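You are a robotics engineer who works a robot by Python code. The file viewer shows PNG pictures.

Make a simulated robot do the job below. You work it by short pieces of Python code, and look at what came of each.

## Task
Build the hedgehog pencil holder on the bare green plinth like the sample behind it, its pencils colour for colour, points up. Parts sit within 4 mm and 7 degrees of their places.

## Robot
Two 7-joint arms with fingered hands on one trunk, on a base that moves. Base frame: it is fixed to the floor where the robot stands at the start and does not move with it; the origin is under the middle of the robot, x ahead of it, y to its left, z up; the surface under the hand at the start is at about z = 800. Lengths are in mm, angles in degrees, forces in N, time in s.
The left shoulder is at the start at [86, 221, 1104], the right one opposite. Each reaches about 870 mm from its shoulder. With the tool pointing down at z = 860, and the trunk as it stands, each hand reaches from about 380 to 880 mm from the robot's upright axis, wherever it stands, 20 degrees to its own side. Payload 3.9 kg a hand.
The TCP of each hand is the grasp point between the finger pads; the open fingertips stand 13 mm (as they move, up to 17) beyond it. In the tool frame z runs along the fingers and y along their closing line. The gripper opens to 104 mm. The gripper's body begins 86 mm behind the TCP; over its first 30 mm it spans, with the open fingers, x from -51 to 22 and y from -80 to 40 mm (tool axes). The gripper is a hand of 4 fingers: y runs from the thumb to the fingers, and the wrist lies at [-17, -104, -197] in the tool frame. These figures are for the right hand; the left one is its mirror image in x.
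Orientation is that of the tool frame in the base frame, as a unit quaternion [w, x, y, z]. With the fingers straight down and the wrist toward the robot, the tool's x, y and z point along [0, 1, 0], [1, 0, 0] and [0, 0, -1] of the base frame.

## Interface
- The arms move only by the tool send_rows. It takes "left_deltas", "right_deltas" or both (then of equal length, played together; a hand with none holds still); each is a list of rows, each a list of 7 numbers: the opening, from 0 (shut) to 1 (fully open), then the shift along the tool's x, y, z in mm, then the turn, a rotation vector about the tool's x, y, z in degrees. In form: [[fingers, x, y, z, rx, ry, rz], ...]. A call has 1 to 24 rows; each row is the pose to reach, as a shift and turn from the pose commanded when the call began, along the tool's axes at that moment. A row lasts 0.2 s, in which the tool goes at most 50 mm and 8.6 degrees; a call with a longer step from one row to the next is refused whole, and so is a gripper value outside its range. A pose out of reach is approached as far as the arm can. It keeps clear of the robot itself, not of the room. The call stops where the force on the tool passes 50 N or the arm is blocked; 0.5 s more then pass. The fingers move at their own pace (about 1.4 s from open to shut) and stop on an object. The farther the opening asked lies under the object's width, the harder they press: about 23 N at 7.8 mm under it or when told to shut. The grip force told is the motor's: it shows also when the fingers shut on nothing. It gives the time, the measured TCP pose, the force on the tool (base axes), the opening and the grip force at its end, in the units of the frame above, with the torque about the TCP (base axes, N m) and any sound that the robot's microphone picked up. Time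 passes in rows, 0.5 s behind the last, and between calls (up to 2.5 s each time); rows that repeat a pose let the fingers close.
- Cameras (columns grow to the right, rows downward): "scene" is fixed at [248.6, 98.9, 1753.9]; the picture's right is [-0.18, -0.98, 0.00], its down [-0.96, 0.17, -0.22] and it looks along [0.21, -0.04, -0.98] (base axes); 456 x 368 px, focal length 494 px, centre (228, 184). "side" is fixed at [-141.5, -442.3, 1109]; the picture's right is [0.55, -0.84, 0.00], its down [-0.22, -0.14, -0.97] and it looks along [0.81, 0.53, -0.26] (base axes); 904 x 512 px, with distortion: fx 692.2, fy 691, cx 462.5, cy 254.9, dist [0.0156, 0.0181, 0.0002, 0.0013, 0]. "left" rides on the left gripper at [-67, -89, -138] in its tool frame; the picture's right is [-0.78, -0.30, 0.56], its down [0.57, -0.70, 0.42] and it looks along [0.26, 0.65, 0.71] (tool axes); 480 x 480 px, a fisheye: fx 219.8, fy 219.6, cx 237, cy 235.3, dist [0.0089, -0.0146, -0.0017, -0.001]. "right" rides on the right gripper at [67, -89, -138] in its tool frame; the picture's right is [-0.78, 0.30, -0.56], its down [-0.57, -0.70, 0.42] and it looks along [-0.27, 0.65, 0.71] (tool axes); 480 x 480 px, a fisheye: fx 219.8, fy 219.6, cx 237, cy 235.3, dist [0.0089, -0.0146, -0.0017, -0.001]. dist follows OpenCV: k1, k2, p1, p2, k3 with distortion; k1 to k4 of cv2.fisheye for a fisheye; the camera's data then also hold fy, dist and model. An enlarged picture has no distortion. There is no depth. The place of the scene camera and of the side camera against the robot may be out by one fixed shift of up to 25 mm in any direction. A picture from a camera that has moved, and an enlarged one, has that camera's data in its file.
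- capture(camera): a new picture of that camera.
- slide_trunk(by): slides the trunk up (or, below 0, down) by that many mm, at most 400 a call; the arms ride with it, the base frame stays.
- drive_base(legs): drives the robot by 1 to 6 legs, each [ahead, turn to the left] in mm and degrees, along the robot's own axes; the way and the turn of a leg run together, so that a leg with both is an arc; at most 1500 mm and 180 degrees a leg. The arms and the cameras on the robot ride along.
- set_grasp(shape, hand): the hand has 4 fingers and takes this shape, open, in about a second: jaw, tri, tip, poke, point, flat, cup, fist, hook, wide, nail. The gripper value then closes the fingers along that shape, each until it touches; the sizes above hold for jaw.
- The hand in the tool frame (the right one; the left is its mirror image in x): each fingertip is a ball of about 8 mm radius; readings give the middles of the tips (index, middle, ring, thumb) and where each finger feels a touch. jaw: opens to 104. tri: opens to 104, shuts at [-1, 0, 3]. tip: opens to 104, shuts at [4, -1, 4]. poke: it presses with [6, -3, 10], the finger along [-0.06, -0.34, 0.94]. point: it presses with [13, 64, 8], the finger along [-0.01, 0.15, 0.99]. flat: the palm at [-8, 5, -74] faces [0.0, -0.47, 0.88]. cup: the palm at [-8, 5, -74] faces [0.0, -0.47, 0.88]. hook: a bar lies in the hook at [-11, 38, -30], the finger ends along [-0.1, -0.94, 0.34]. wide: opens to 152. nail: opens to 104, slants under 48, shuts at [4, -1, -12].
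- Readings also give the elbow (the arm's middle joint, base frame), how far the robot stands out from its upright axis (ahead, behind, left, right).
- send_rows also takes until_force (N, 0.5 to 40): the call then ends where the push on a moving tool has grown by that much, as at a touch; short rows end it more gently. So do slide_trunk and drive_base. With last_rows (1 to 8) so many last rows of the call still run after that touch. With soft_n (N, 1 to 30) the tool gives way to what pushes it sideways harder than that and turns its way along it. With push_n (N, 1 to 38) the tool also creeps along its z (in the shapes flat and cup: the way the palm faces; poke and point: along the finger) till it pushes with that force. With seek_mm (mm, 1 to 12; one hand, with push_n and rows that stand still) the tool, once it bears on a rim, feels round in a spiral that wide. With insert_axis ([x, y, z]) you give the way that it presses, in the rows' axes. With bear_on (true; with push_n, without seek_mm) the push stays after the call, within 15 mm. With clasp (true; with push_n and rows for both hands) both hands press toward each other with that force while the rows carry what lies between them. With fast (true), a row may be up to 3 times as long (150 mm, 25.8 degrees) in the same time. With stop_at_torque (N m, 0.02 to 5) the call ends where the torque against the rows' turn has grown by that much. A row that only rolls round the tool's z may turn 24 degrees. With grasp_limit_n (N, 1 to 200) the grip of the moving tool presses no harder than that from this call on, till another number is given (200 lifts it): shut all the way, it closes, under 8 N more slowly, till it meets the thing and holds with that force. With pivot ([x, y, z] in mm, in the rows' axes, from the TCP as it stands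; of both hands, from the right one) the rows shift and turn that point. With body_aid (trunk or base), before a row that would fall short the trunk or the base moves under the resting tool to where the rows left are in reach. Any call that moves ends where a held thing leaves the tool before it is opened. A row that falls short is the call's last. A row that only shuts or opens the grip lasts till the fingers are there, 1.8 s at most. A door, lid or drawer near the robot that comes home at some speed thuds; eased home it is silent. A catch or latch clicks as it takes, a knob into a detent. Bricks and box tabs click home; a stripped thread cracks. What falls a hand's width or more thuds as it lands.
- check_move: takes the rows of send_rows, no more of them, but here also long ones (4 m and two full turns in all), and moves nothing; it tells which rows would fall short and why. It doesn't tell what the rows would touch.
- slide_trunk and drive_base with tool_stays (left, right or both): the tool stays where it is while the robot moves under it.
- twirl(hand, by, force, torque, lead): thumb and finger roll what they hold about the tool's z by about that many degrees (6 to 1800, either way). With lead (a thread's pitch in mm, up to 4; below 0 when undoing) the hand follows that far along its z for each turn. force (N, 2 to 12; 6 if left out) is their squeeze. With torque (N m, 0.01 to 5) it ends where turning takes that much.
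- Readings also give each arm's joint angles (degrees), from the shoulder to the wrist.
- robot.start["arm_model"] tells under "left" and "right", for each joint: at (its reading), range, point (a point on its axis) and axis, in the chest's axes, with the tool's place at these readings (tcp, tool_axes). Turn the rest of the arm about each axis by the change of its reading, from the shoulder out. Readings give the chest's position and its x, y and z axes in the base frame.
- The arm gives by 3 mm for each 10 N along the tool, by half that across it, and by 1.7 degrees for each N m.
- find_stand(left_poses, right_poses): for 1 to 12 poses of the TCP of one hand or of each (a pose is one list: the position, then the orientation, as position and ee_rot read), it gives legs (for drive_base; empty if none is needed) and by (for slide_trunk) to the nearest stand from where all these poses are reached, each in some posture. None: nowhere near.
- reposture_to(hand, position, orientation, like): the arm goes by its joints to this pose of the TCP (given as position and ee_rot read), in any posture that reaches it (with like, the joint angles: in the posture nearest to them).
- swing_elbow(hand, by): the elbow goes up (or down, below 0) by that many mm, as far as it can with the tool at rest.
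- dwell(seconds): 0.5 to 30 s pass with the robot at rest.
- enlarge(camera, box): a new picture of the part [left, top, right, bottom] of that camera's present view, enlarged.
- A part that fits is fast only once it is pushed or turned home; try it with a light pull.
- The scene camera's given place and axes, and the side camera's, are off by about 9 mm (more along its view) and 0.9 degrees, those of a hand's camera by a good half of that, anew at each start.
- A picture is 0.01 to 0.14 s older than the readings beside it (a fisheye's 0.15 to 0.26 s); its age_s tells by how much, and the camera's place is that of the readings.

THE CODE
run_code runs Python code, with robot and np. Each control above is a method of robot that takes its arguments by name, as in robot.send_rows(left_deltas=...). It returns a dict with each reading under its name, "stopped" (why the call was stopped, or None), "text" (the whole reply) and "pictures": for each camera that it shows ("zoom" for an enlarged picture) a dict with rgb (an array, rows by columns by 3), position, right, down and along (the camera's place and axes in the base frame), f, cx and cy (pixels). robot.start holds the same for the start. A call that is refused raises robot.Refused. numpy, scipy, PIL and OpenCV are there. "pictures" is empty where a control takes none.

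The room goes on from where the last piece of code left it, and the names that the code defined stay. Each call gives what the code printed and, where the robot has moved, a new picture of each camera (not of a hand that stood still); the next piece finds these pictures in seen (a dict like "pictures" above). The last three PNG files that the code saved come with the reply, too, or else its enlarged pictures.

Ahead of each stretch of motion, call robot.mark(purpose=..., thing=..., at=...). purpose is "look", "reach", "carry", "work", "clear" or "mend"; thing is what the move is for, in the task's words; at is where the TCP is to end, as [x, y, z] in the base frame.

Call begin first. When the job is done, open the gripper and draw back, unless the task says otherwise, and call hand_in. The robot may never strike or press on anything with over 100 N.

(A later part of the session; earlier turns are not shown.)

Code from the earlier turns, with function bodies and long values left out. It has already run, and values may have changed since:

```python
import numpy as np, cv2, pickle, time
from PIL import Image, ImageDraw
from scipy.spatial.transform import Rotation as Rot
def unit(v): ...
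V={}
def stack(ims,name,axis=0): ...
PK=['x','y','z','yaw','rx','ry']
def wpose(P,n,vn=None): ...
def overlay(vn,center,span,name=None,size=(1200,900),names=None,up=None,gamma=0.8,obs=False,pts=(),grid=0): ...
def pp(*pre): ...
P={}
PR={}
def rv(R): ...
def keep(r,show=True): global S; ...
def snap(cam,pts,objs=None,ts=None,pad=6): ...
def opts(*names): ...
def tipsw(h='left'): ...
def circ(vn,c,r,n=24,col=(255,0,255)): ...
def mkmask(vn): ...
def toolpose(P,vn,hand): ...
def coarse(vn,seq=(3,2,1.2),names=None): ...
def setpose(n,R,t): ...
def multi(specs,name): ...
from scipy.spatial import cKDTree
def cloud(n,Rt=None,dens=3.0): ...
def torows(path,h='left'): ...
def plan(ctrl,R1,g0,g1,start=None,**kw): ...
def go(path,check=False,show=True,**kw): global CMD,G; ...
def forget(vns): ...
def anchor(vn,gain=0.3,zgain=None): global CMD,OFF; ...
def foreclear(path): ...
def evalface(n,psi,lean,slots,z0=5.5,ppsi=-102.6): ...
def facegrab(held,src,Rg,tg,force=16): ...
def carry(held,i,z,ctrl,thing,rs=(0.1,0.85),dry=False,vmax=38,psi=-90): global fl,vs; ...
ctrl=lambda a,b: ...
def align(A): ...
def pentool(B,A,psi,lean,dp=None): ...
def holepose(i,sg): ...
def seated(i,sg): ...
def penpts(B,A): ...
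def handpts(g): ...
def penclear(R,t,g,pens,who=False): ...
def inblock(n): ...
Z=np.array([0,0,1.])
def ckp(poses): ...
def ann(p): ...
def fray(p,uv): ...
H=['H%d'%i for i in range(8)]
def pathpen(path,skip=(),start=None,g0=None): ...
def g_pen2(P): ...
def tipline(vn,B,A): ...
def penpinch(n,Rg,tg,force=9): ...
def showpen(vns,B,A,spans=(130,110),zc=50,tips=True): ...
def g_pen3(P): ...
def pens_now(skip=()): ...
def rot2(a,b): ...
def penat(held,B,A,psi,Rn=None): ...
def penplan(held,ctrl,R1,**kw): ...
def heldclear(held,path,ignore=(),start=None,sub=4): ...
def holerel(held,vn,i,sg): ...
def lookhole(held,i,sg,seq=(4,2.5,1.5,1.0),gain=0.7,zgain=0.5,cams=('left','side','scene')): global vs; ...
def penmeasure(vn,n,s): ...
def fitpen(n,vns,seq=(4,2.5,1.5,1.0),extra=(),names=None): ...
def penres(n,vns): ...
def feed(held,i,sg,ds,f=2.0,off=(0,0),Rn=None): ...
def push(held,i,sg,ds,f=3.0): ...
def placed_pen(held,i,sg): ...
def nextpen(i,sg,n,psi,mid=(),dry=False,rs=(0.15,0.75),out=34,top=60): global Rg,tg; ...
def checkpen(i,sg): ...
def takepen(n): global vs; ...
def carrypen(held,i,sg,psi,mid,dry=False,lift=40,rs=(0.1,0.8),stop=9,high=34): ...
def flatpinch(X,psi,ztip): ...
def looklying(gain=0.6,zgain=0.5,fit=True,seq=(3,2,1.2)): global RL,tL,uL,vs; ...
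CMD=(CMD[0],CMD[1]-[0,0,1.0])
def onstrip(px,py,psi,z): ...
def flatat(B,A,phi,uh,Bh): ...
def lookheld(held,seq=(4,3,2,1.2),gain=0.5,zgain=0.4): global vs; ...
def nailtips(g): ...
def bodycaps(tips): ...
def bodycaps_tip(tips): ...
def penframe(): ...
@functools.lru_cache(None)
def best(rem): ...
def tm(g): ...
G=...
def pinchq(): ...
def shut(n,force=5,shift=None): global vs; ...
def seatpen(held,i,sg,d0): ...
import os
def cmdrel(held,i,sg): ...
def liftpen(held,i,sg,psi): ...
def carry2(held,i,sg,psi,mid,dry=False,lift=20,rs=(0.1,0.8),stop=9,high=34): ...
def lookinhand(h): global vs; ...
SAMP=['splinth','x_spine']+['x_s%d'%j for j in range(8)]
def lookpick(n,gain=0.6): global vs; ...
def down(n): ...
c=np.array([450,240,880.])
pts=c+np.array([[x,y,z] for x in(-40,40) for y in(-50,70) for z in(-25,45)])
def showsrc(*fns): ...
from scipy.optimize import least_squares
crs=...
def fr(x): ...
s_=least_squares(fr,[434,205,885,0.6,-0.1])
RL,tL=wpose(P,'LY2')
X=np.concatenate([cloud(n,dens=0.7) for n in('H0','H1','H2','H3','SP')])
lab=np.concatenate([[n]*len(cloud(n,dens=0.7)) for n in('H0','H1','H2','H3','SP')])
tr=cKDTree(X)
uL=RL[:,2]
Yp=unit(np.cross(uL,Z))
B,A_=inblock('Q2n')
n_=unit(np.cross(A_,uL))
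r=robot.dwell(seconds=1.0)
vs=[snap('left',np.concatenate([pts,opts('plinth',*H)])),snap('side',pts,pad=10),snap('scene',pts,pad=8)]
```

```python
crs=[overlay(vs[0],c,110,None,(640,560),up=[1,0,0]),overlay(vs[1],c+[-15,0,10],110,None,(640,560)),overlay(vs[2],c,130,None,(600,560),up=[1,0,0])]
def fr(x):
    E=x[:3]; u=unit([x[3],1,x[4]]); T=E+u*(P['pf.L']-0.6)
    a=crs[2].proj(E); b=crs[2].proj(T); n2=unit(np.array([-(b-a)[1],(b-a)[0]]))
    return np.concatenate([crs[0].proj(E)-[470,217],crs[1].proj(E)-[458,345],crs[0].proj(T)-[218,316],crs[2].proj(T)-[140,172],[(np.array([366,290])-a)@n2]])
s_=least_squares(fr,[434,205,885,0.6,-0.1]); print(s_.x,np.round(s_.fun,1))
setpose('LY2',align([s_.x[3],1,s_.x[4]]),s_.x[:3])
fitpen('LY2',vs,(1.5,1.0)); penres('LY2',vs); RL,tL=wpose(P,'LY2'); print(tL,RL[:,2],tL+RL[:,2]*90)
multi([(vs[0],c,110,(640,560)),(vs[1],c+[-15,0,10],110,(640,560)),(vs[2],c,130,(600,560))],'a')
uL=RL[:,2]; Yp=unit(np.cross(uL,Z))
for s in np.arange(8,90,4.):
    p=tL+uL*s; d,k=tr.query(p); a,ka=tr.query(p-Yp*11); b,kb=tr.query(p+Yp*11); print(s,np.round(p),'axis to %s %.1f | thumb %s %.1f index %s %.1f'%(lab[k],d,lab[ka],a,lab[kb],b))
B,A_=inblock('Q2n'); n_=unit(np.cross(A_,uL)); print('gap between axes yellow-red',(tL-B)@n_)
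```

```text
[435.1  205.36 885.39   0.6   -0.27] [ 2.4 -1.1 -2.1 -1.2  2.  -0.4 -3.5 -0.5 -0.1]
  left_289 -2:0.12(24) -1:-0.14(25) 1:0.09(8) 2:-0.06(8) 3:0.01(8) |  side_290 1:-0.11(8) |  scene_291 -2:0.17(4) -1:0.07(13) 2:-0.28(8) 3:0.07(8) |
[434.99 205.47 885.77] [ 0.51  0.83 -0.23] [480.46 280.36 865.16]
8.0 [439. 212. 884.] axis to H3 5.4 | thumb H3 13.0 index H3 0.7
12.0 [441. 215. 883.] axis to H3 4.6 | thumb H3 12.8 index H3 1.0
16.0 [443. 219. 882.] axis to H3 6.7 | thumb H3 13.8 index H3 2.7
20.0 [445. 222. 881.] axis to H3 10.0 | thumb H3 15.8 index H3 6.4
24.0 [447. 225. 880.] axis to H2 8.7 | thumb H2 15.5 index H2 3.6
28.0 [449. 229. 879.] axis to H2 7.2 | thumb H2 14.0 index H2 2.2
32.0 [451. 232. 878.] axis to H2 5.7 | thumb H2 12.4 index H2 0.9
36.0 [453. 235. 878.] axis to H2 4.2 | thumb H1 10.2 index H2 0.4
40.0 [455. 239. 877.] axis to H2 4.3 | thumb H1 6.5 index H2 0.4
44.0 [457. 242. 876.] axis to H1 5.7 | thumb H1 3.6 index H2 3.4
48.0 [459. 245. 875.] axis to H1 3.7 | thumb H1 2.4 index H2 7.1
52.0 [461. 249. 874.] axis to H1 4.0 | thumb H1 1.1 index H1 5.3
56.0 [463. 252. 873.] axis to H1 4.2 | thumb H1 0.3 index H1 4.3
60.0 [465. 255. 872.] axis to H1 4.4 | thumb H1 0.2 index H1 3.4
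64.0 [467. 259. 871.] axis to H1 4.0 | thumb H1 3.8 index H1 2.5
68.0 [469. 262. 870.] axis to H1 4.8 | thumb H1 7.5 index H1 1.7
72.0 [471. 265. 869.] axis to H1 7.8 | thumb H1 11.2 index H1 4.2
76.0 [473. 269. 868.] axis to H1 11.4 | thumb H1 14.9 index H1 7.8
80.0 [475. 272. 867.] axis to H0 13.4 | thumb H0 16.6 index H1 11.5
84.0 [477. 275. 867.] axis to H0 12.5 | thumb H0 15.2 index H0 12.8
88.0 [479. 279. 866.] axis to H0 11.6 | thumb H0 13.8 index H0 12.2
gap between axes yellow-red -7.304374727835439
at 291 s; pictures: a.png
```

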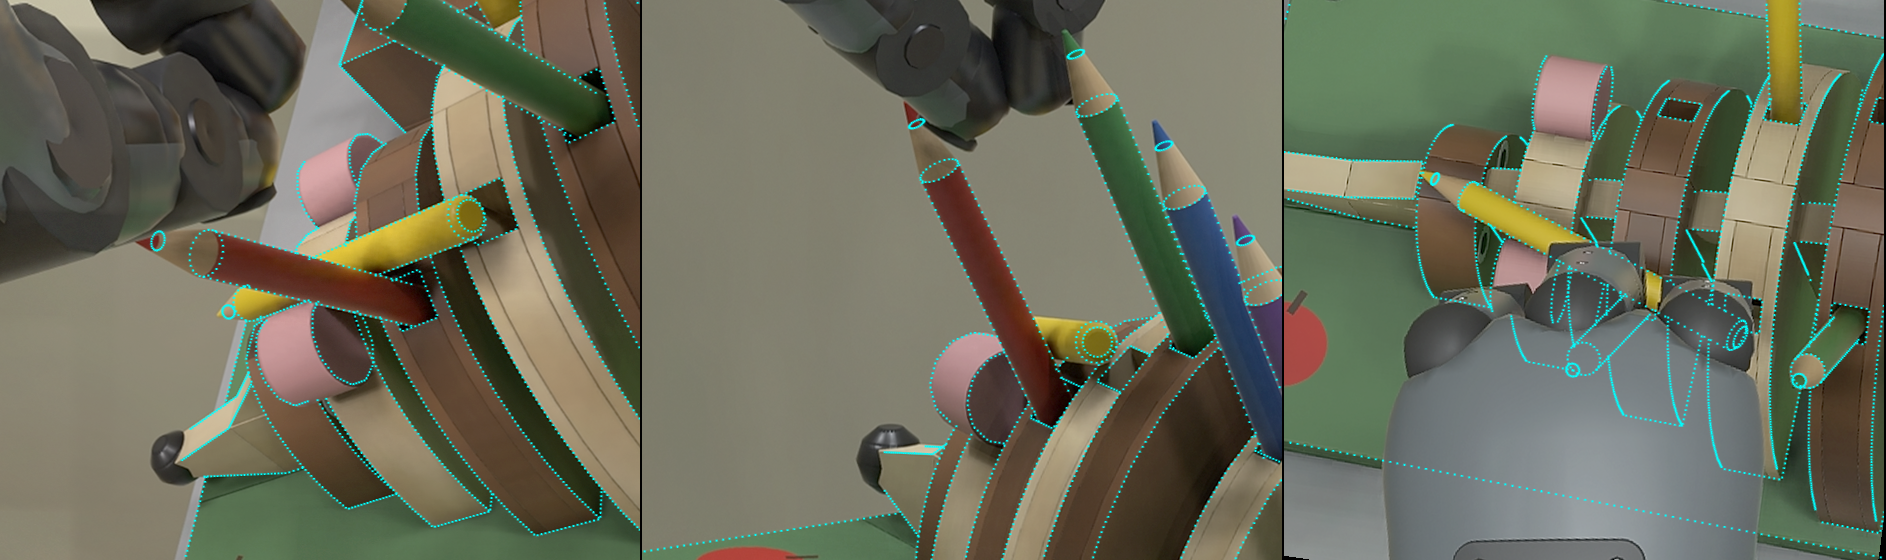

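```python
print({k:round(P[k],2) for k in P if k.startswith('ho.')})
showsrc('handpts')
OBJ=['H0','H1','H2','H3','H4','H5','H6','SP','plinth','block','splinth']
XO=[cloud(n,dens=1.0 if n in('H0','H1','H2','H3','H4') else 3.) for n in OBJ]; LO=np.concatenate([[n]*len(x) for n,x in zip(OBJ,XO)]); TO=cKDTree(np.concatenate(XO))
def solidclear(R,t,g):
    C_,r_,nm=handpts(g); C_=C_@R.T+t; d,k=TO.query(C_); d=d-r_; j=d.argmin(); dt=(C_[:,2]-r_-P['ZT']); 
    return (round(float(d[j]),1),str(nm[j]),str(LO[k[j]])) if d[j]<dt.min() else (round(float(dt.min()),1),'','table')
def lyingtool(s,roll,th):
    m,F=penframe(); Y=Rot.from_rotvec(uL*np.radians(roll)).as_matrix()@Yp
    if roll and np.sign(Y[2])!=np.sign(roll): Y=Rot.from_rotvec(-uL*np.radians(roll)).as_matrix()@Yp
    z0=-uL; x0=np.cross(Y,z0); R=np.array([x0,Y,z0]).T@Rot.from_euler('y',th,degrees=True).as_matrix()@F.T
    return R,tL+uL*s-R@m
pens=pens_now(('LY2',))
for th in(30,45,60,75):
    for roll in(20,35,50):
        for s in(67,70):
            R,t=lyingtool(s,roll,th); print(th,roll,s,'z',np.round(R[:,2],2),'wrist',np.round(t+R@[17,-104,-197]),'open',solidclear(R,t,0.13),'shut',solidclear(R,t,0.04),'pens %.1f'%penclear(R,t,0.13,pens))
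```

```text
{'ho.w': 8.04, 'ho.x': 8.04, 'ho.an': 24.0, 'ho.d': 26.6}
## 18 def handpts(g):
    caps=bodycaps(tipmodel(g)); C=np.concatenate([a+(b-a)*np.linspace(0,1,7)[:,None] for a,b,r,_ in caps])
    return C,np.repeat([c[2]+(1.5 if c[3] in('index','thumb') else 0) for c in caps],7),np.repeat([c[3] for c in caps],7)
30 20 67 z [-0.3  -0.92 -0.24] wrist [433. 483. 901.] open (-2.6, 'thumbtip', 'H1') shut (-3.0, 'thumbtip', 'H1') pens 25.9
30 20 70 z [-0.3  -0.92 -0.24] wrist [434. 485. 900.] open (-1.9, 'indextip', 'H1') shut (-2.0, 'indextip', 'H1') pens 28.7
30 35 67 z [-0.2  -0.96 -0.17] wrist [417. 482. 862.] open (-3.8, 'thumbtip', 'H1') shut (-4.0, 'thumbtip', 'H1') pens 24.7
30 35 70 z [-0.2  -0.96 -0.17] wrist [418. 484. 861.] open (-1.1, 'thumbtip', 'H1') shut (-1.2, 'thumbtip', 'H1') pens 27.5
30 50 67 z [-0.12 -0.99 -0.08] wrist [410. 474. 821.] open (-28.8, '', 'table') shut (-28.8, '', 'table') pens 23.3
30 50 70 z [-0.12 -0.99 -0.08] wrist [412. 477. 820.] open (-29.4, '', 'table') shut (-29.4, '', 'table') pens 26.1
45 20 67 z [-0.19 -0.86 -0.47] wrist [408. 467. 943.] open (-3.0, 'thumbtip', 'H1') shut (-3.0, 'thumbtip', 'H1') pens 25.6
45 20 70 z [-0.19 -0.86 -0.47] wrist [410. 470. 942.] open (-1.4, 'indextip', 'H1') shut (-1.9, 'indextip', 'H1') pens 28.3
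45 35 67 z [-0.04 -0.93 -0.37] wrist [385. 469. 899.] open (-4.2, 'thumbtip', 'H1') shut (-3.9, 'thumbtip', 'H1') pens 24.3
45 35 70 z [-0.04 -0.93 -0.37] wrist [386. 472. 899.] open (-1.5, 'thumbtip', 'H1') shut (-1.2, 'thumbtip', 'H1') pens 27.1
45 50 67 z [ 0.08 -0.97 -0.24] wrist [371. 465. 852.] open (-5.6, 'thumbtip', 'H1') shut (-5.0, 'thumbtip', 'H1') pens 22.9
45 50 70 z [ 0.08 -0.97 -0.24] wrist [372. 467. 851.] open (-2.9, 'thumbtip', 'H1') shut (-2.2, 'thumbtip', 'H1') pens 25.7
60 20 67 z [-0.05 -0.75 -0.66] wrist [381. 441. 977.] open (-3.3, 'thumbtip', 'H1') shut (-3.0, 'thumbtip', 'H1') pens 25.2
60 20 70 z [-0.05 -0.75 -0.66] wrist [383. 443. 977.] open (-1.0, 'indextip', 'H1') shut (-1.8, 'indextip', 'H1') pens 28.0
60 35 67 z [ 0.13 -0.83 -0.55] wrist [352. 446. 931.] open (-4.6, 'thumbtip', 'H1') shut (-3.9, 'thumbtip', 'H1') pens 24.0
60 35 70 z [ 0.13 -0.83 -0.55] wrist [354. 448. 930.] open (-1.8, 'thumbtip', 'H1') shut (-1.2, 'thumbtip', 'H1') pens 26.8
60 50 67 z [ 0.28 -0.88 -0.39] wrist [333. 443. 879.] open (-6.0, 'thumbtip', 'H1') shut (-5.0, 'thumbtip', 'H1') pens 22.6
60 50 70 z [ 0.28 -0.88 -0.39] wrist [335. 445. 878.] open (-3.2, 'thumbtip', 'H1') shut (-2.2, 'thumbtip', 'H1') pens 25.3
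75 20 67 z [ 0.09 -0.59 -0.81] wrist [ 354.  405. 1002.] open (-3.5, 'thumbtip', 'H1') shut (-3.0, 'thumbtip', 'H1') pens 25.0
75 20 70 z [ 0.09 -0.59 -0.81] wrist [ 355.  408. 1001.] open (-0.7, 'thumbtip', 'H1') shut (-1.7, 'indextip', 'H1') pens 27.8
75 35 67 z [ 0.29 -0.67 -0.68] wrist [321. 412. 954.] open (-4.8, 'thumbtip', 'H1') shut (-3.9, 'thumbtip', 'H1') pens 23.7
75 35 70 z [ 0.29 -0.67 -0.68] wrist [323. 414. 953.] open (-2.0, 'thumbtip', 'H1') shut (-1.1, 'thumbtip', 'H1') pens 26.5
75 50 67 z [ 0.46 -0.73 -0.51] wrist [300. 410. 899.] open (-6.3, 'thumbtip', 'H1') shut (-4.9, 'thumbtip', 'H1') pens 22.3
75 50 70 z [ 0.46 -0.73 -0.51] wrist [302. 412. 899.] open (-3.5, 'thumbtip', 'H1') shut (-2.2, 'thumbtip', 'H1') pens 25.1
at 291 s; pictures: none, as the robot has not moved
```

```python
def reach(R,t,g=0.13):
    c_=robot.check_move(left_deltas=torows([(R,t,g)]))['text']; return 'ok' if c_.startswith('every row') else c_.split('left fingertips')[0][:230].replace('\n',' ')
for th in(25,35,45,60):
    for roll in(15,25):
        R,t=lyingtool(72,roll,th); print('pick',th,roll,'wrist',np.round(t+R@[17,-104,-197]),solidclear(R,t,0.13),solidclear(R,t,0.04),reach(R,t))
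C,A=holepose(3,-1)
for th in(25,35,45,60):
    for psi in(-65,-50,-35,-20):
        R,t=pentool(C-A*29,A,psi,th,dp=18); print('place',th,psi,'wrist',np.round(t+R@[17,-104,-197]),solidclear(R,t,0.13),'pens',[(round(float(a),1),str(b)) for a,b in(penclear(R,t,0.04,pens,True),penclear(R,t,0.13,pens,True))],reach(R,t))
```

```text
pick 25 15 wrist [448. 489. 896.] (-1.9, 'indextip', 'H1') (-1.6, 'indextip', 'H1') left hand would fall short: row 1 (row 1: the arm is stretched; short by 7.0 mm and 6.0 degrees; the last pose is in reach with the trunk moved by -100.0 mm; with body_aid the robot looks for a place from which the rows are in rea
pick 25 25 wrist [437. 489. 872.] (-2.3, 'ring', 'SP') (-2.3, 'ring', 'SP') left hand would fall short: row 1 (row 1: the arm is stretched; short by 8.0 mm and 7.0 degrees; the last pose is in reach with the trunk moved by -150.0 mm; with body_aid the robot looks for a place from which the rows are in rea
pick 35 15 wrist [435. 482. 927.] (-1.6, 'indextip', 'H1') (-1.5, 'indextip', 'H1') ok
pick 35 25 wrist [420. 484. 901.] (0.3, 'indextip', 'H1') (-0.2, 'indextip', 'H1') ok
pick 45 15 wrist [421. 469. 955.] (-1.3, 'indextip', 'H1') (-1.4, 'indextip', 'H1') ok
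pick 45 25 wrist [402. 473. 928.] (0.6, 'indextip', 'H1') (-0.1, 'indextip', 'H1') ok
pick 60 15 wrist [396. 441. 990.] (-0.8, 'indextip', 'H1') (-1.3, 'indextip', 'H1') ok
pick 60 25 wrist [373. 447. 962.] (0.9, 'thumbtip', 'H1') (-0.0, 'indextip', 'H1') ok
place 25 -65 wrist [ 231.  282. 1012.] (26.2, 'indextip', 'H4') pens [(-5.7, 'index'), (-3.9, 'index')] ok
place 25 -50 wrist [ 220.  244. 1011.] (26.9, 'indextip', 'H4') pens [(-0.2, 'index'), (2.0, 'index')] ok
place 25 -35 wrist [ 218.  204. 1014.] (28.0, 'indextip', 'H4') pens [(4.9, 'index'), (7.6, 'index')] ok
place 25 -20 wrist [ 226.  166. 1021.] (29.6, 'indextip', 'H4') pens [(9.8, 'index'), (12.9, 'index')] ok
place 35 -65 wrist [215. 268. 985.] (26.5, 'indextip', 'H4') pens [(-9.1, 'index'), (-6.6, 'index')] ok
place 35 -50 wrist [208. 224. 986.] (27.1, 'indextip', 'H4') pens [(-3.2, 'index'), (-0.6, 'index')] ok
place 35 -35 wrist [211. 180. 991.] (28.2, 'indextip', 'H4') pens [(2.4, 'index'), (5.2, 'index')] ok
place 35 -20 wrist [ 225.  138. 1001.] (29.7, 'indextip', 'H4') pens [(7.6, 'index'), (10.7, 'index')] ok
place 45 -65 wrist [205. 255. 955.] (26.7, 'indextip', 'H4') pens [(-11.9, 'index'), (-9.0, 'index')] ok
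place 45 -50 wrist [201. 206. 958.] (27.3, 'indextip', 'H4') pens [(-6.1, 'index'), (-3.0, 'index')] ok
place 45 -35 wrist [208. 158. 965.] (28.3, 'indextip', 'H4') pens [(-0.1, 'index'), (3.1, 'index')] ok
place 45 -20 wrist [227. 114. 978.] (29.8, 'indextip', 'H4') pens [(5.6, 'index'), (6.6, 'middle')] ok
place 60 -65 wrist [200. 240. 906.] (-4.3, '', 'table') pens [(-12.7, 'index'), (-10.9, 'index')] ok
place 60 -50 wrist [199. 185. 911.] (4.2, '', 'table') pens [(-9.0, 'index'), (-5.5, 'index')] ok
place 60 -35 wrist [211. 132. 921.] (17.6, '', 'table') pens [(-3.0, 'index'), (0.4, 'index')] ok
place 60 -20 wrist [236.  85. 936.] (29.8, 'indextip', 'H4') pens [(-0.2, 'middle'), (-0.2, 'middle')] ok
at 291 s; pictures: scene, side
```

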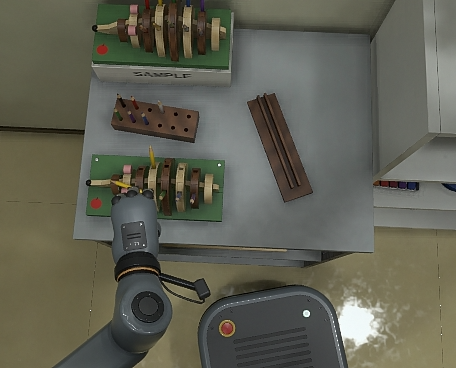

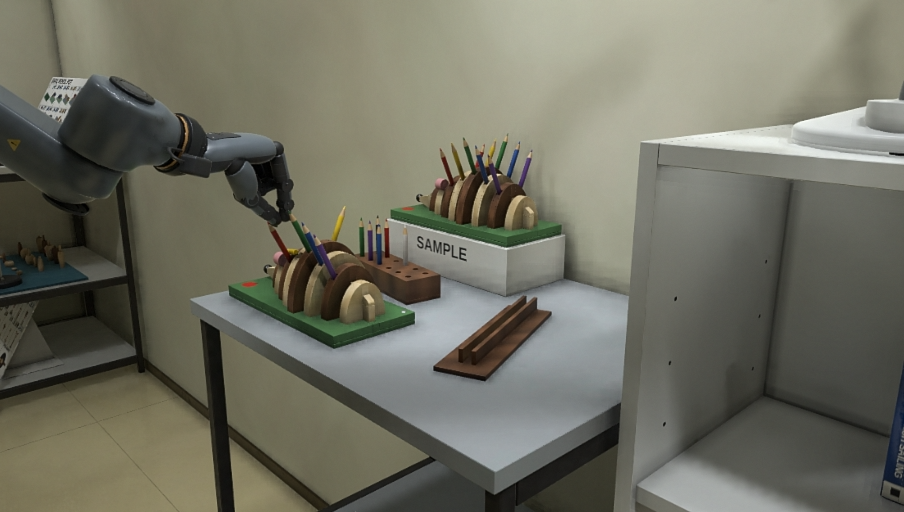

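```python
src='''
def lyrel(vn):
    R,t=toolpose(P,vn,'left') if vn else CMD[:2]; m,F=penframe(); RL_,tL_=wpose(P,'LY2'); u=RL_[:,2]; M=t+R@m; Y=R@F[:,1]; Y=unit(Y-u*(Y@u)); N=np.cross(Y,u); N*=np.sign(N[2]); d=M-tL_
    print('pinch middle: s %.2f toward index %.2f above %.2f'%(d@u,d@Y,d@N)); return np.array([d@u,d@Y,d@N])
def lookly(gain=0.6,zgain=0.5,seq=(3,2,1.2)):
    global vs,RL,tL,uL,Yp
    forget(vs); o=np.concatenate([opts('LY2'),opts('LY2')+[0,12,0],opts('LY2')-[0,12,0],tipsw()[[0,3]]])
    vs=[snap('left',np.concatenate([o,opts('plinth','block',*H,*SAMP)])),snap('side',o,pad=16),snap('scene',o,pad=8)]
    for vn in vs: mkmask(vn)
    coarse(vs[0],(4,3,2,1.2),['plinth','block']+H+SAMP); pp(V[vs[0]].key['left']); anchor(vs[0],gain,zgain)
    for k,s in zip(PK,(0.7,0.7,0.7,0,1,1)): PR['LY2.'+k]=(P['LY2.'+k],s)
    fitpen('LY2',vs,seq); penres('LY2',vs); RL,tL=wpose(P,'LY2'); uL=RL[:,2]; Yp=unit(np.cross(uL,Z)); print('pencil',np.round(tL,2),np.round(uL,3)); e=lyrel(vs[0])
    R,t=toolpose(P,vs[0],'left'); T=np.array(S['left_fingertips'])@R.T+t; ims=[]
    for vn,sp in zip(vs,(90,80,90)):
        cr=overlay(vn,tL+uL*62+[0,0,4],sp,None,(630,600),up=None if vn==vs[1] else [1,0,0],gamma=0.6); cr.show('tmp',segs=circ(vn,T[0],6.5)+circ(vn,T[3],7.5),grid=0); ims.append(np.array(Image.open('tmp.png')))
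    os.remove('tmp.png'); stack(ims,'a',1); return e
def lytarget(s=72,roll=25,th=40):
    R,t=lyingtool(s,roll,th); return R,t-R@penframe()[1][:,1]*1.2
'''
open('lib38.py','w').write(src); exec(src)
anchor(vs[0],0.5,0.5)
Rg,tg=lytarget(); print(np.degrees(np.linalg.norm(rv(CMD[0].T@Rg))),tg,solidclear(Rg,tg,0.13),solidclear(Rg,tg,0.04))
a=CMD[1]; g=0.13; zt=Rg[:,2]
p0=[(CMD[0],a+A*10,0.0),(CMD[0],a+A*26,0.05)]
p=plan([a+A*42+[0,5,0],[435,262,968],tg-zt*52+[0,0,14],tg-zt*28],Rg,0.05,g,start=(CMD[0],a+A*26),rs=(0.08,0.85),vmax=34,wmax=8.4)
p+=[(Rg,tg-zt*d,g) for d in(17,11,11,11)]
pathpen(p0+p,('LY2',)); pathpen(p0+p); print([solidclear(*q)[0] for q in p0+p]); print(len(p0+p),robot.check_move(left_deltas=torows(p0+p))['text'][:300])
print([np.round(x[1]).astype(int).tolist() for x in p0+p])
```

```text
true-aim [ 0.74  1.04 -0.92] [-0.05  0.03 -0.02]
79.78844420991312 [472.37 270.27 866.36] (0.1, 'indextip', 'H1') (-0.3, 'indextip', 'H1')
hand to pencils (10.9, 'indextip', 0)
hand to pencils (3.9, 'indextip', 16)
[48.6, 64.3, 75.3, 78.8, 77.7, 75.0, 69.6, 64.1, 59.1, 54.6, 50.5, 46.7, 42.7, 30.3, 20.3, 14.7, 10.9, 10.9, 10.9]
19 every row is in reach
left fingertips at the last pose, as now bent (base frame): [[474.0, 274.0, 876.0], [482.0, 335.0, 881.0], [484.0, 349.0, 865.0], [467.0, 280.0, 868.0]]
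[[414, 215, 943], [408, 216, 958], [408, 226, 967], [417, 240, 966], [425, 250, 962], [432, 258, 958], [438, 265, 953], [443, 272, 947], [449, 278, 941], [454, 284, 935], [460, 291, 928], [466, 297, 918], [473, 302, 905], [478, 302, 886], [477, 296, 877], [475, 286, 873], [474, 280, 870], [474, 280, 870], [474, 280, 870]]
at 291 s; pictures: scene, side
```

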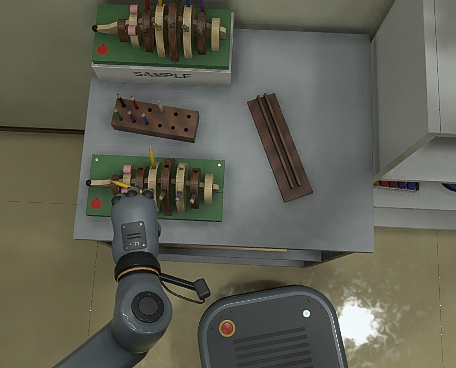

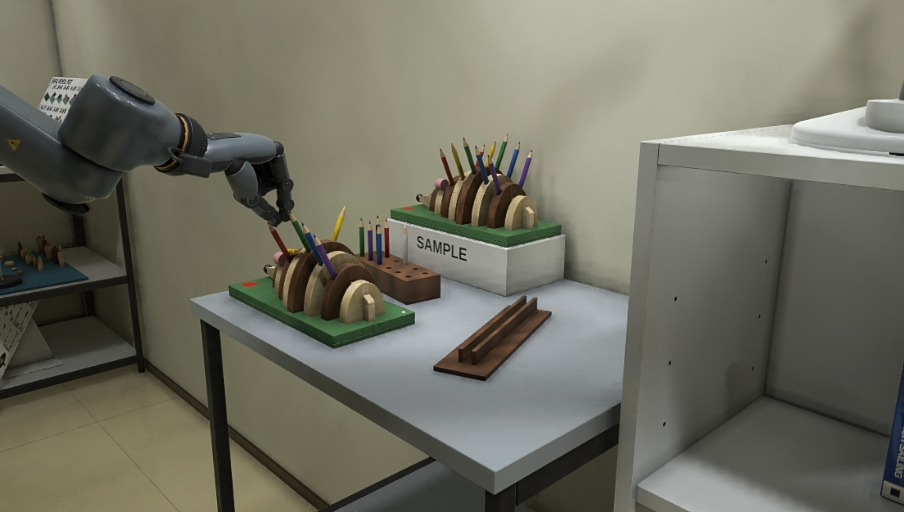

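```python
def partclear(R,t,g):
    C_,r_,nm=handpts(g); C_=C_@R.T+t; d,k=TO.query(C_); d=d-r_
    print([(str(n),round(float(d[nm==n].min()),1),str(LO[k[nm==n][d[nm==n].argmin()]])) for n in dict.fromkeys(nm) if d[nm==n].min()<25])
partclear(Rg,tg,0.13)
Nu=np.cross(Rg@penframe()[1][:,1],uL); Nu*=np.sign(Nu[2]); pre=tg-zt*9+Nu*5
p=plan([a+A*42+[0,5,0],[435,258,968],pre-zt*30+[0,0,28],pre-zt*12+[0,0,9]],Rg,0.05,g,start=(CMD[0],a+A*26),rs=(0.08,0.85),vmax=34,wmax=8.4)
p+=[(Rg,pre+d*(-zt*0.8+Z*0.6),g) for d in(6,0,0,0)]
m1=pathpen(p0+p); sc_=[solidclear(*q)[0] for q in p0+p]; print(sc_); ck=robot.check_move(left_deltas=torows(p0+p))['text']; print(len(p0+p),ck[:30])
C_,r_,nm=handpts(0.13); dd=TO.query(C_@Rg.T+tg)[0]-r_
if m1>4 and min(sc_)>7 and ck.startswith('every') and dd[np.isin(nm,['ring','ringtip','middle','middletip','ringbase'])].min()>4:
    robot.mark(purpose='mend',thing='yellow pencil',at=[float(x) for x in tg])
    r=go(p0+p)
    if not r['stopped']: lookly()
```

```text
[('indextip', 0.1, 'H1'), ('index', 10.7, 'H1'), ('thumbtip', 1.6, 'H1'), ('thumb', 14.7, 'H1'), ('middletip', 21.6, 'H0'), ('middle', 20.0, 'H0'), ('middlebase', 22.3, 'H0'), ('ringtip', 11.8, 'SP'), ('ring', 10.8, 'SP'), ('ringbase', 18.1, 'SP')]
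hand to pencils (5.5, 'indextip', 16)
[48.6, 64.3, 75.2, 78.5, 78.3, 76.8, 73.0, 68.3, 63.6, 59.1, 54.6, 49.9, 44.0, 33.5, 25.1, 16.5, 11.6, 11.6, 11.6]
19 every row is in reach
left fin
t 295.4 rows 19  pos [472.5 279.8 875.2] read-aim [-0.2 -0.7  1.1] [-0.3 -0.2 -0. ] F [0.06, -0.4, 0.16] open 14.9 grip 0.1
   tips [[-7.6, 13.4, 4.2], [11.0, -3.0, -45.6], [29.5, -6.9, -54.5], [1.2, -16.0, 3.1]] touch None q [ 14  32 -19  28 -45  79 119] chest z 1368.3 []
Tl184 e0=-0.02(0.03) e1=0.06(0.01) e2=0.01(0.02) e3=-0.61(0.04) e4=-2.09(0.08) e5=0.49(0.08)
true-aim [-0.84 -2.75  1.59] [-0.36 -0.15 -0.02]
  left_292 -2:0.22(21) -1:-0.10(35) 1:0.43(2) 2:-0.12(5) 3:-0.09(7) |  side_293 1:-0.05(8) |  scene_294 -2:0.08(37) -1:-0.08(38) 1:0.43(8) 2:-0.24(7) 3:-0.11(5) |
pencil [435.14 205.36 885.81] [ 0.5   0.83 -0.23]
pinch middle: s 75.87 toward index -0.49 above 11.24
at 295 s; pictures: scene, left, side, a.png
```

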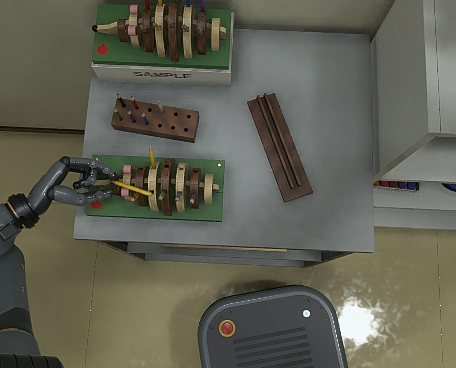

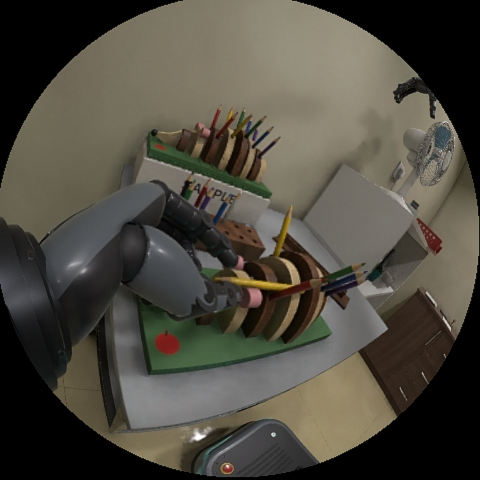

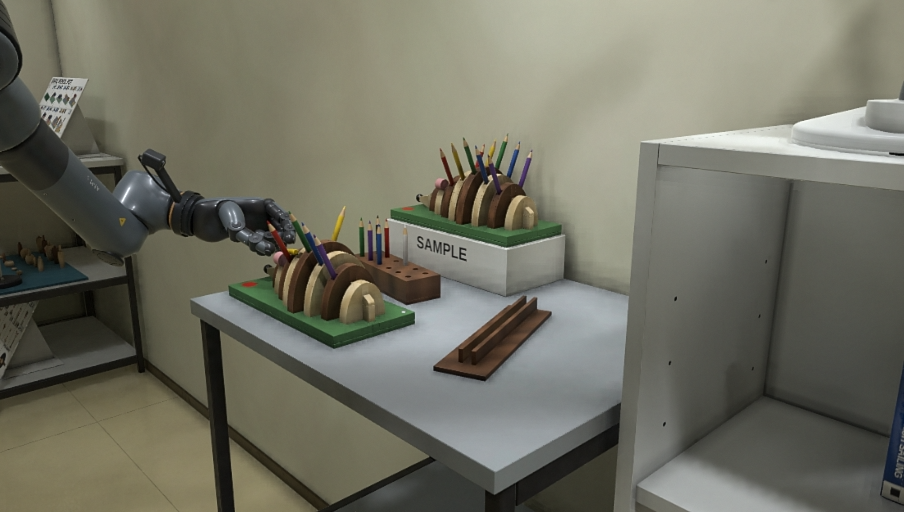

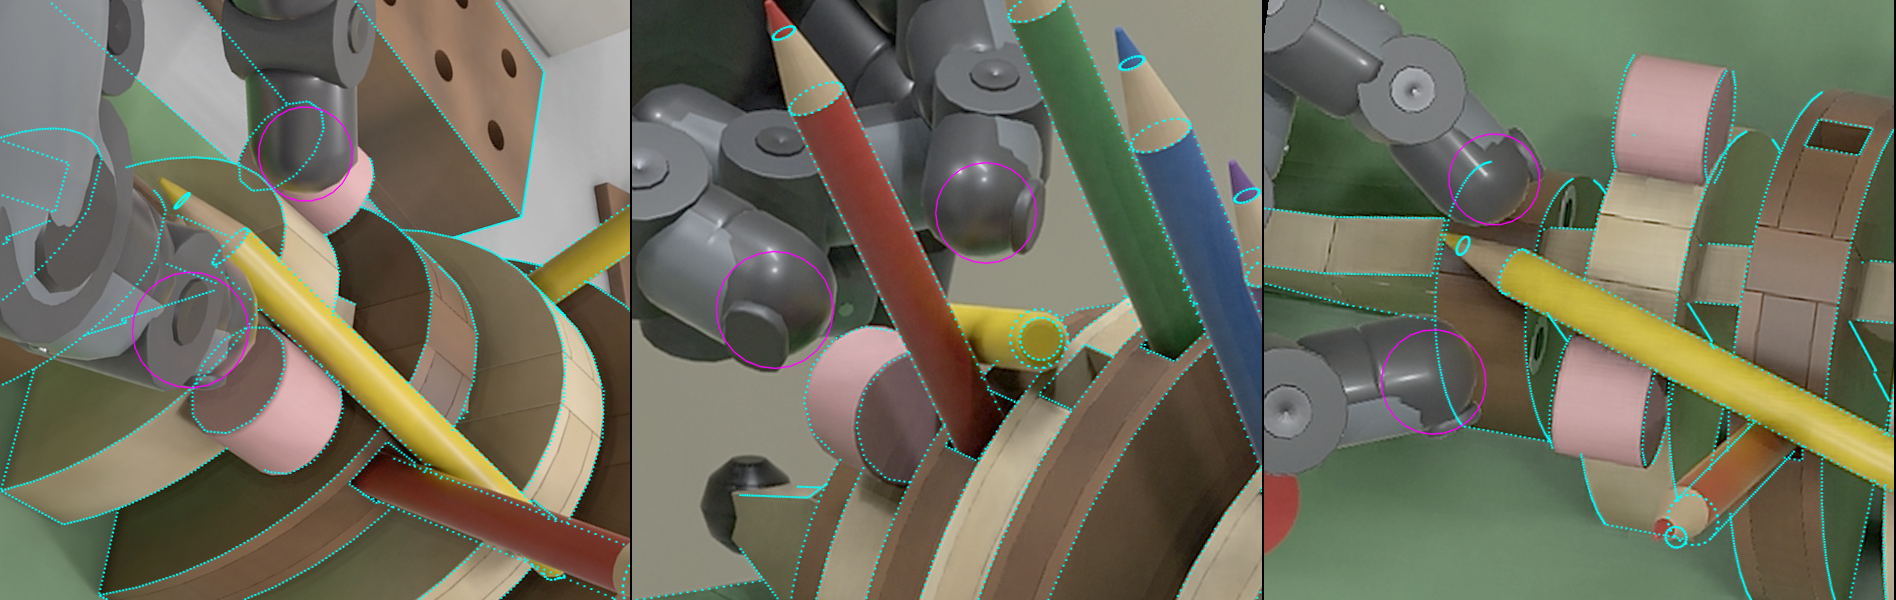

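```python
Rg,tg=lytarget(s=71.6); Nu=np.cross(Rg@penframe()[1][:,1],uL); Nu*=np.sign(Nu[2]); tg=tg-Nu*0.5
a=CMD[1]; r=go([(Rg,a+(tg-a)*f_,G) for f_ in(0.35,0.7,0.92,1,1,1)],until_force=2.0)
e=lookly(0,0,seq=(2,1.2))
```

```text
t 296.8 rows 6  pos [471.1 271.2 866.2] read-aim [-1.1  1.4  0.1] [ 0.1 -0.1 -0.1] F [0.17, -0.22, -0.32] open 14.9 grip 0.1
   tips [[-7.6, 13.4, 4.2], [11.0, -3.0, -45.6], [29.5, -6.9, -54.5], [1.2, -16.0, 3.1]] touch None q [ 14  31 -20  28 -45  78 118] chest z 1368.3 []
Tl186 e0=-0.05(0.03) e1=-0.03(0.01) e2=0.14(0.02) e3=0.43(0.03) e4=-0.92(0.08) e5=1.21(0.07)
true-aim [-0.64  0.49  1.35] [ 0.01 -0.15  0.08]
  left_295 -2:0.19(28) -1:-0.10(34) 1:0.43(4) 2:-0.14(8) 3:-0.10(8) |  side_296 1:0.02(8) |  scene_297 -2:0.04(36) -1:-0.06(35) 1:0.44(8) 2:-0.24(7) 3:-0.04(8) |
pencil [435.2  205.33 885.79] [ 0.5   0.83 -0.23]
pinch middle: s 71.37 toward index -1.31 above 1.02
at 297 s; pictures: scene, left, side, a.png
```

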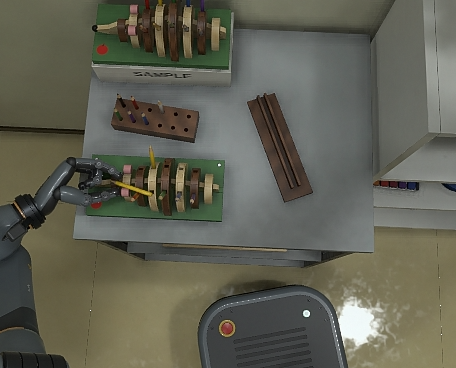

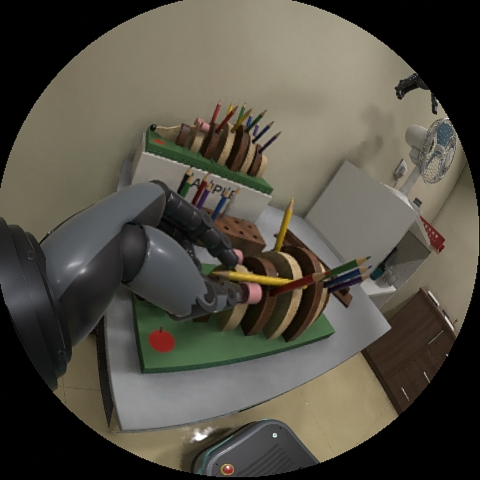

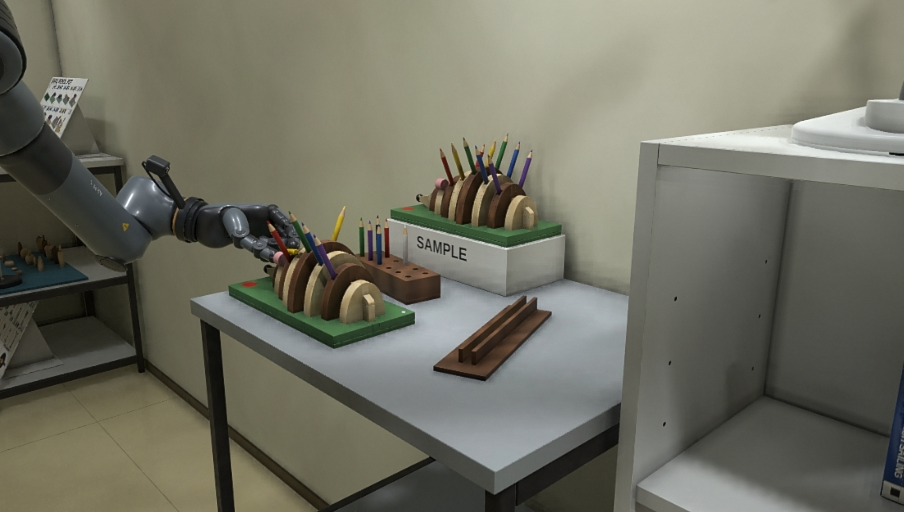

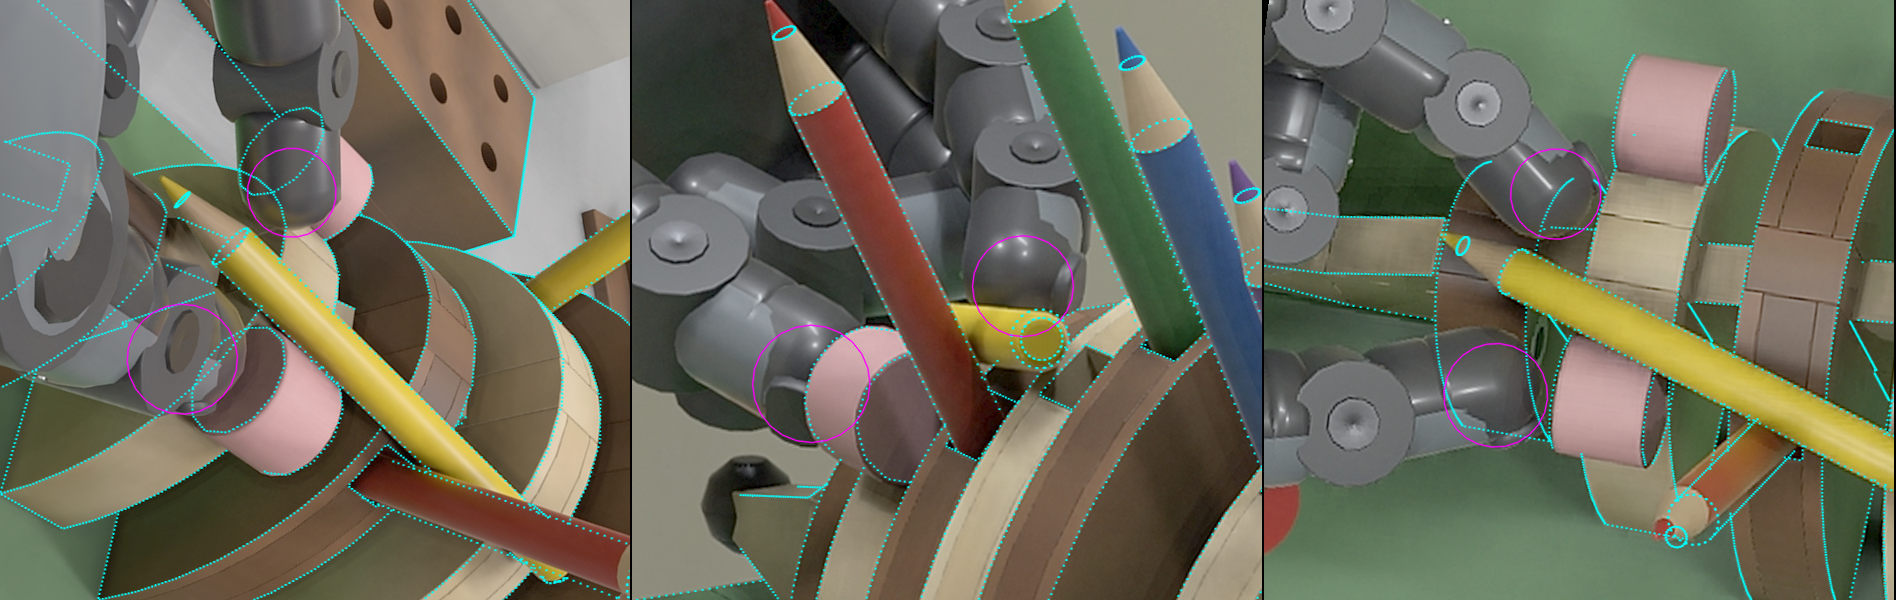

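```python
a=CMD[1]; t2=a-Nu*1.6+uL*0.2; r=go([(Rg,t2,G)]*3,until_force=2.0)
e=lookly(0,0,seq=(2,1.2))
```

```text
t 297.6 rows 3  pos [472.4 271.2 865.1] read-aim [-0.3  1.9  0.5] [-0.2 -0.1 -0.1] F [0.16, 0.39, 0.47] open 15.0 grip 0.1
   tips [[-7.6, 13.4, 4.2], [11.0, -3.0, -45.6], [29.5, -6.9, -54.5], [1.2, -16.0, 3.1]] touch [[-4.7, 14.1, 13.0], None, None, None] q [ 14  30 -20  26 -45  78 117] chest z 1368.3 []
Tl188 e0=0.13(0.03) e1=-0.13(0.02) e2=0.11(0.02) e3=-0.73(0.03) e4=-1.58(0.08) e5=0.58(0.07)
true-aim [-1.01  0.3   1.08] [-0.04 -0.23  0.04]
  left_298 -2:0.19(27) -1:-0.10(34) 1:0.43(4) 2:-0.12(8) 3:-0.07(8) |  side_299 1:0.07(8) |  scene_300 -2:0.07(35) -1:-0.04(36) 1:0.43(8) 2:-0.29(8) 3:-0.11(8) |
pencil [435.18 205.44 885.83] [ 0.5   0.83 -0.23]
pinch middle: s 71.21 toward index -1.75 above -0.60
at 298 s; pictures: scene, side, a.png
```

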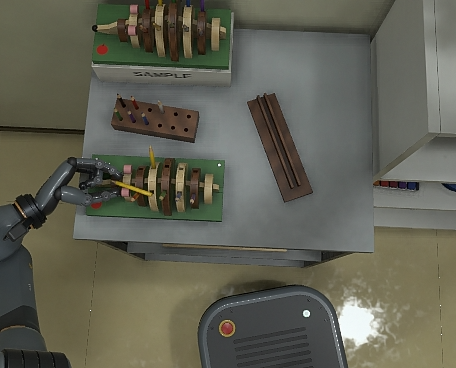

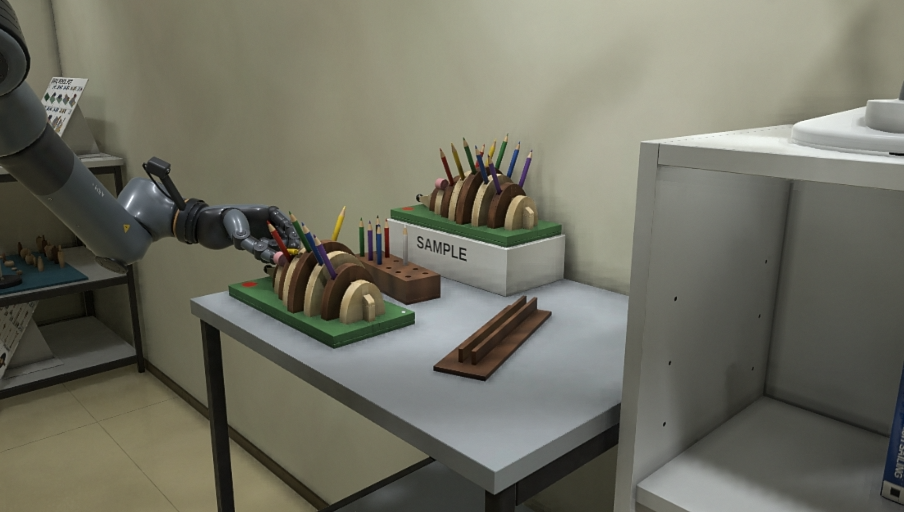

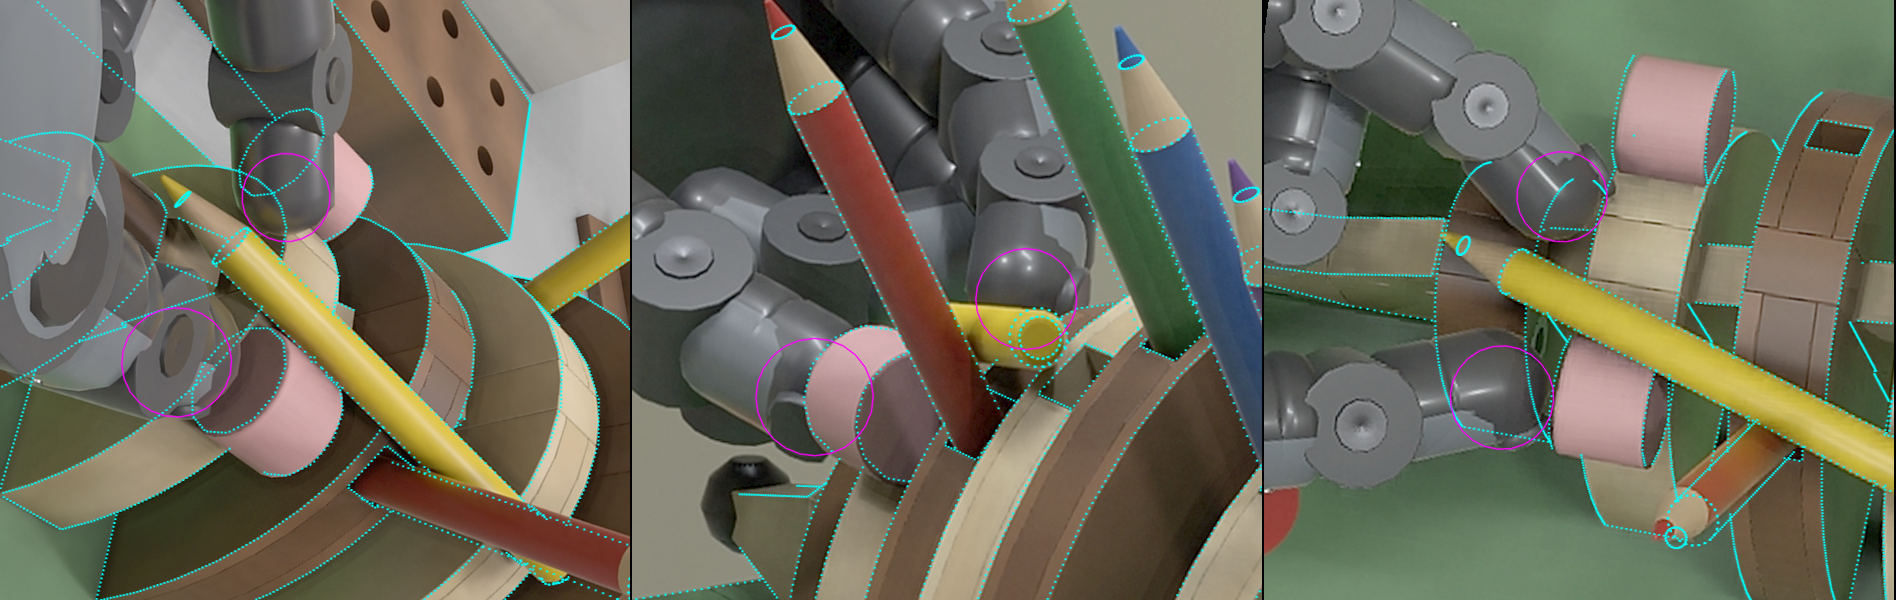

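```python
r=go([(CMD[0],CMD[1],0.0)]*4,grasp_limit_n=5); pinchq()
e=lookly(0.4,0.4,seq=(3,2,1.2))
```

```text
t 299.4 rows 4  pos [472.4 271.6 865. ] read-aim [-0.3  2.3  0.4] [-0.1 -0.1  0. ] F [0.83, 1.4, 0.64] open 3.4 grip 4.9
   tips [[-7.2, 8.2, 4.5], [10.5, -3.4, -53.0], [29.2, -6.9, -61.5], [1.2, -10.4, 2.2]] touch [[-5.9, 3.7, 6.2], None, None, [-1.8, -3.6, 3.2]] q [ 14  30 -20  26 -45  78 117] chest z 1368.3 []
touch angles toward +x: index -8 thumb 0 mean -4 | gap 20.5
Tl190 e0=0.09(0.03) e1=-0.14(0.02) e2=0.03(0.02) e3=-0.57(0.04) e4=-1.53(0.09) e5=0.35(0.08)
true-aim [-0.85  0.75  0.74] [-0.04 -0.19  0.04]
  left_301 -2:-0.00(20) -1:-0.41(34) 1:0.10(4) 2:0.24(5) 3:0.21(8) |  side_302 1:-0.15(5) 2:-0.25(1) |  scene_303 -2:0.39(37) -1:0.29(34) 1:-0.53(8) 2:-0.26(2) 3:-0.40(8) |
pencil [434.98 206.03 885.77] [ 0.5   0.83 -0.23]
pinch middle: s 71.34 toward index -1.06 above -1.01
at 299 s; pictures: scene, left, side, a.png
```

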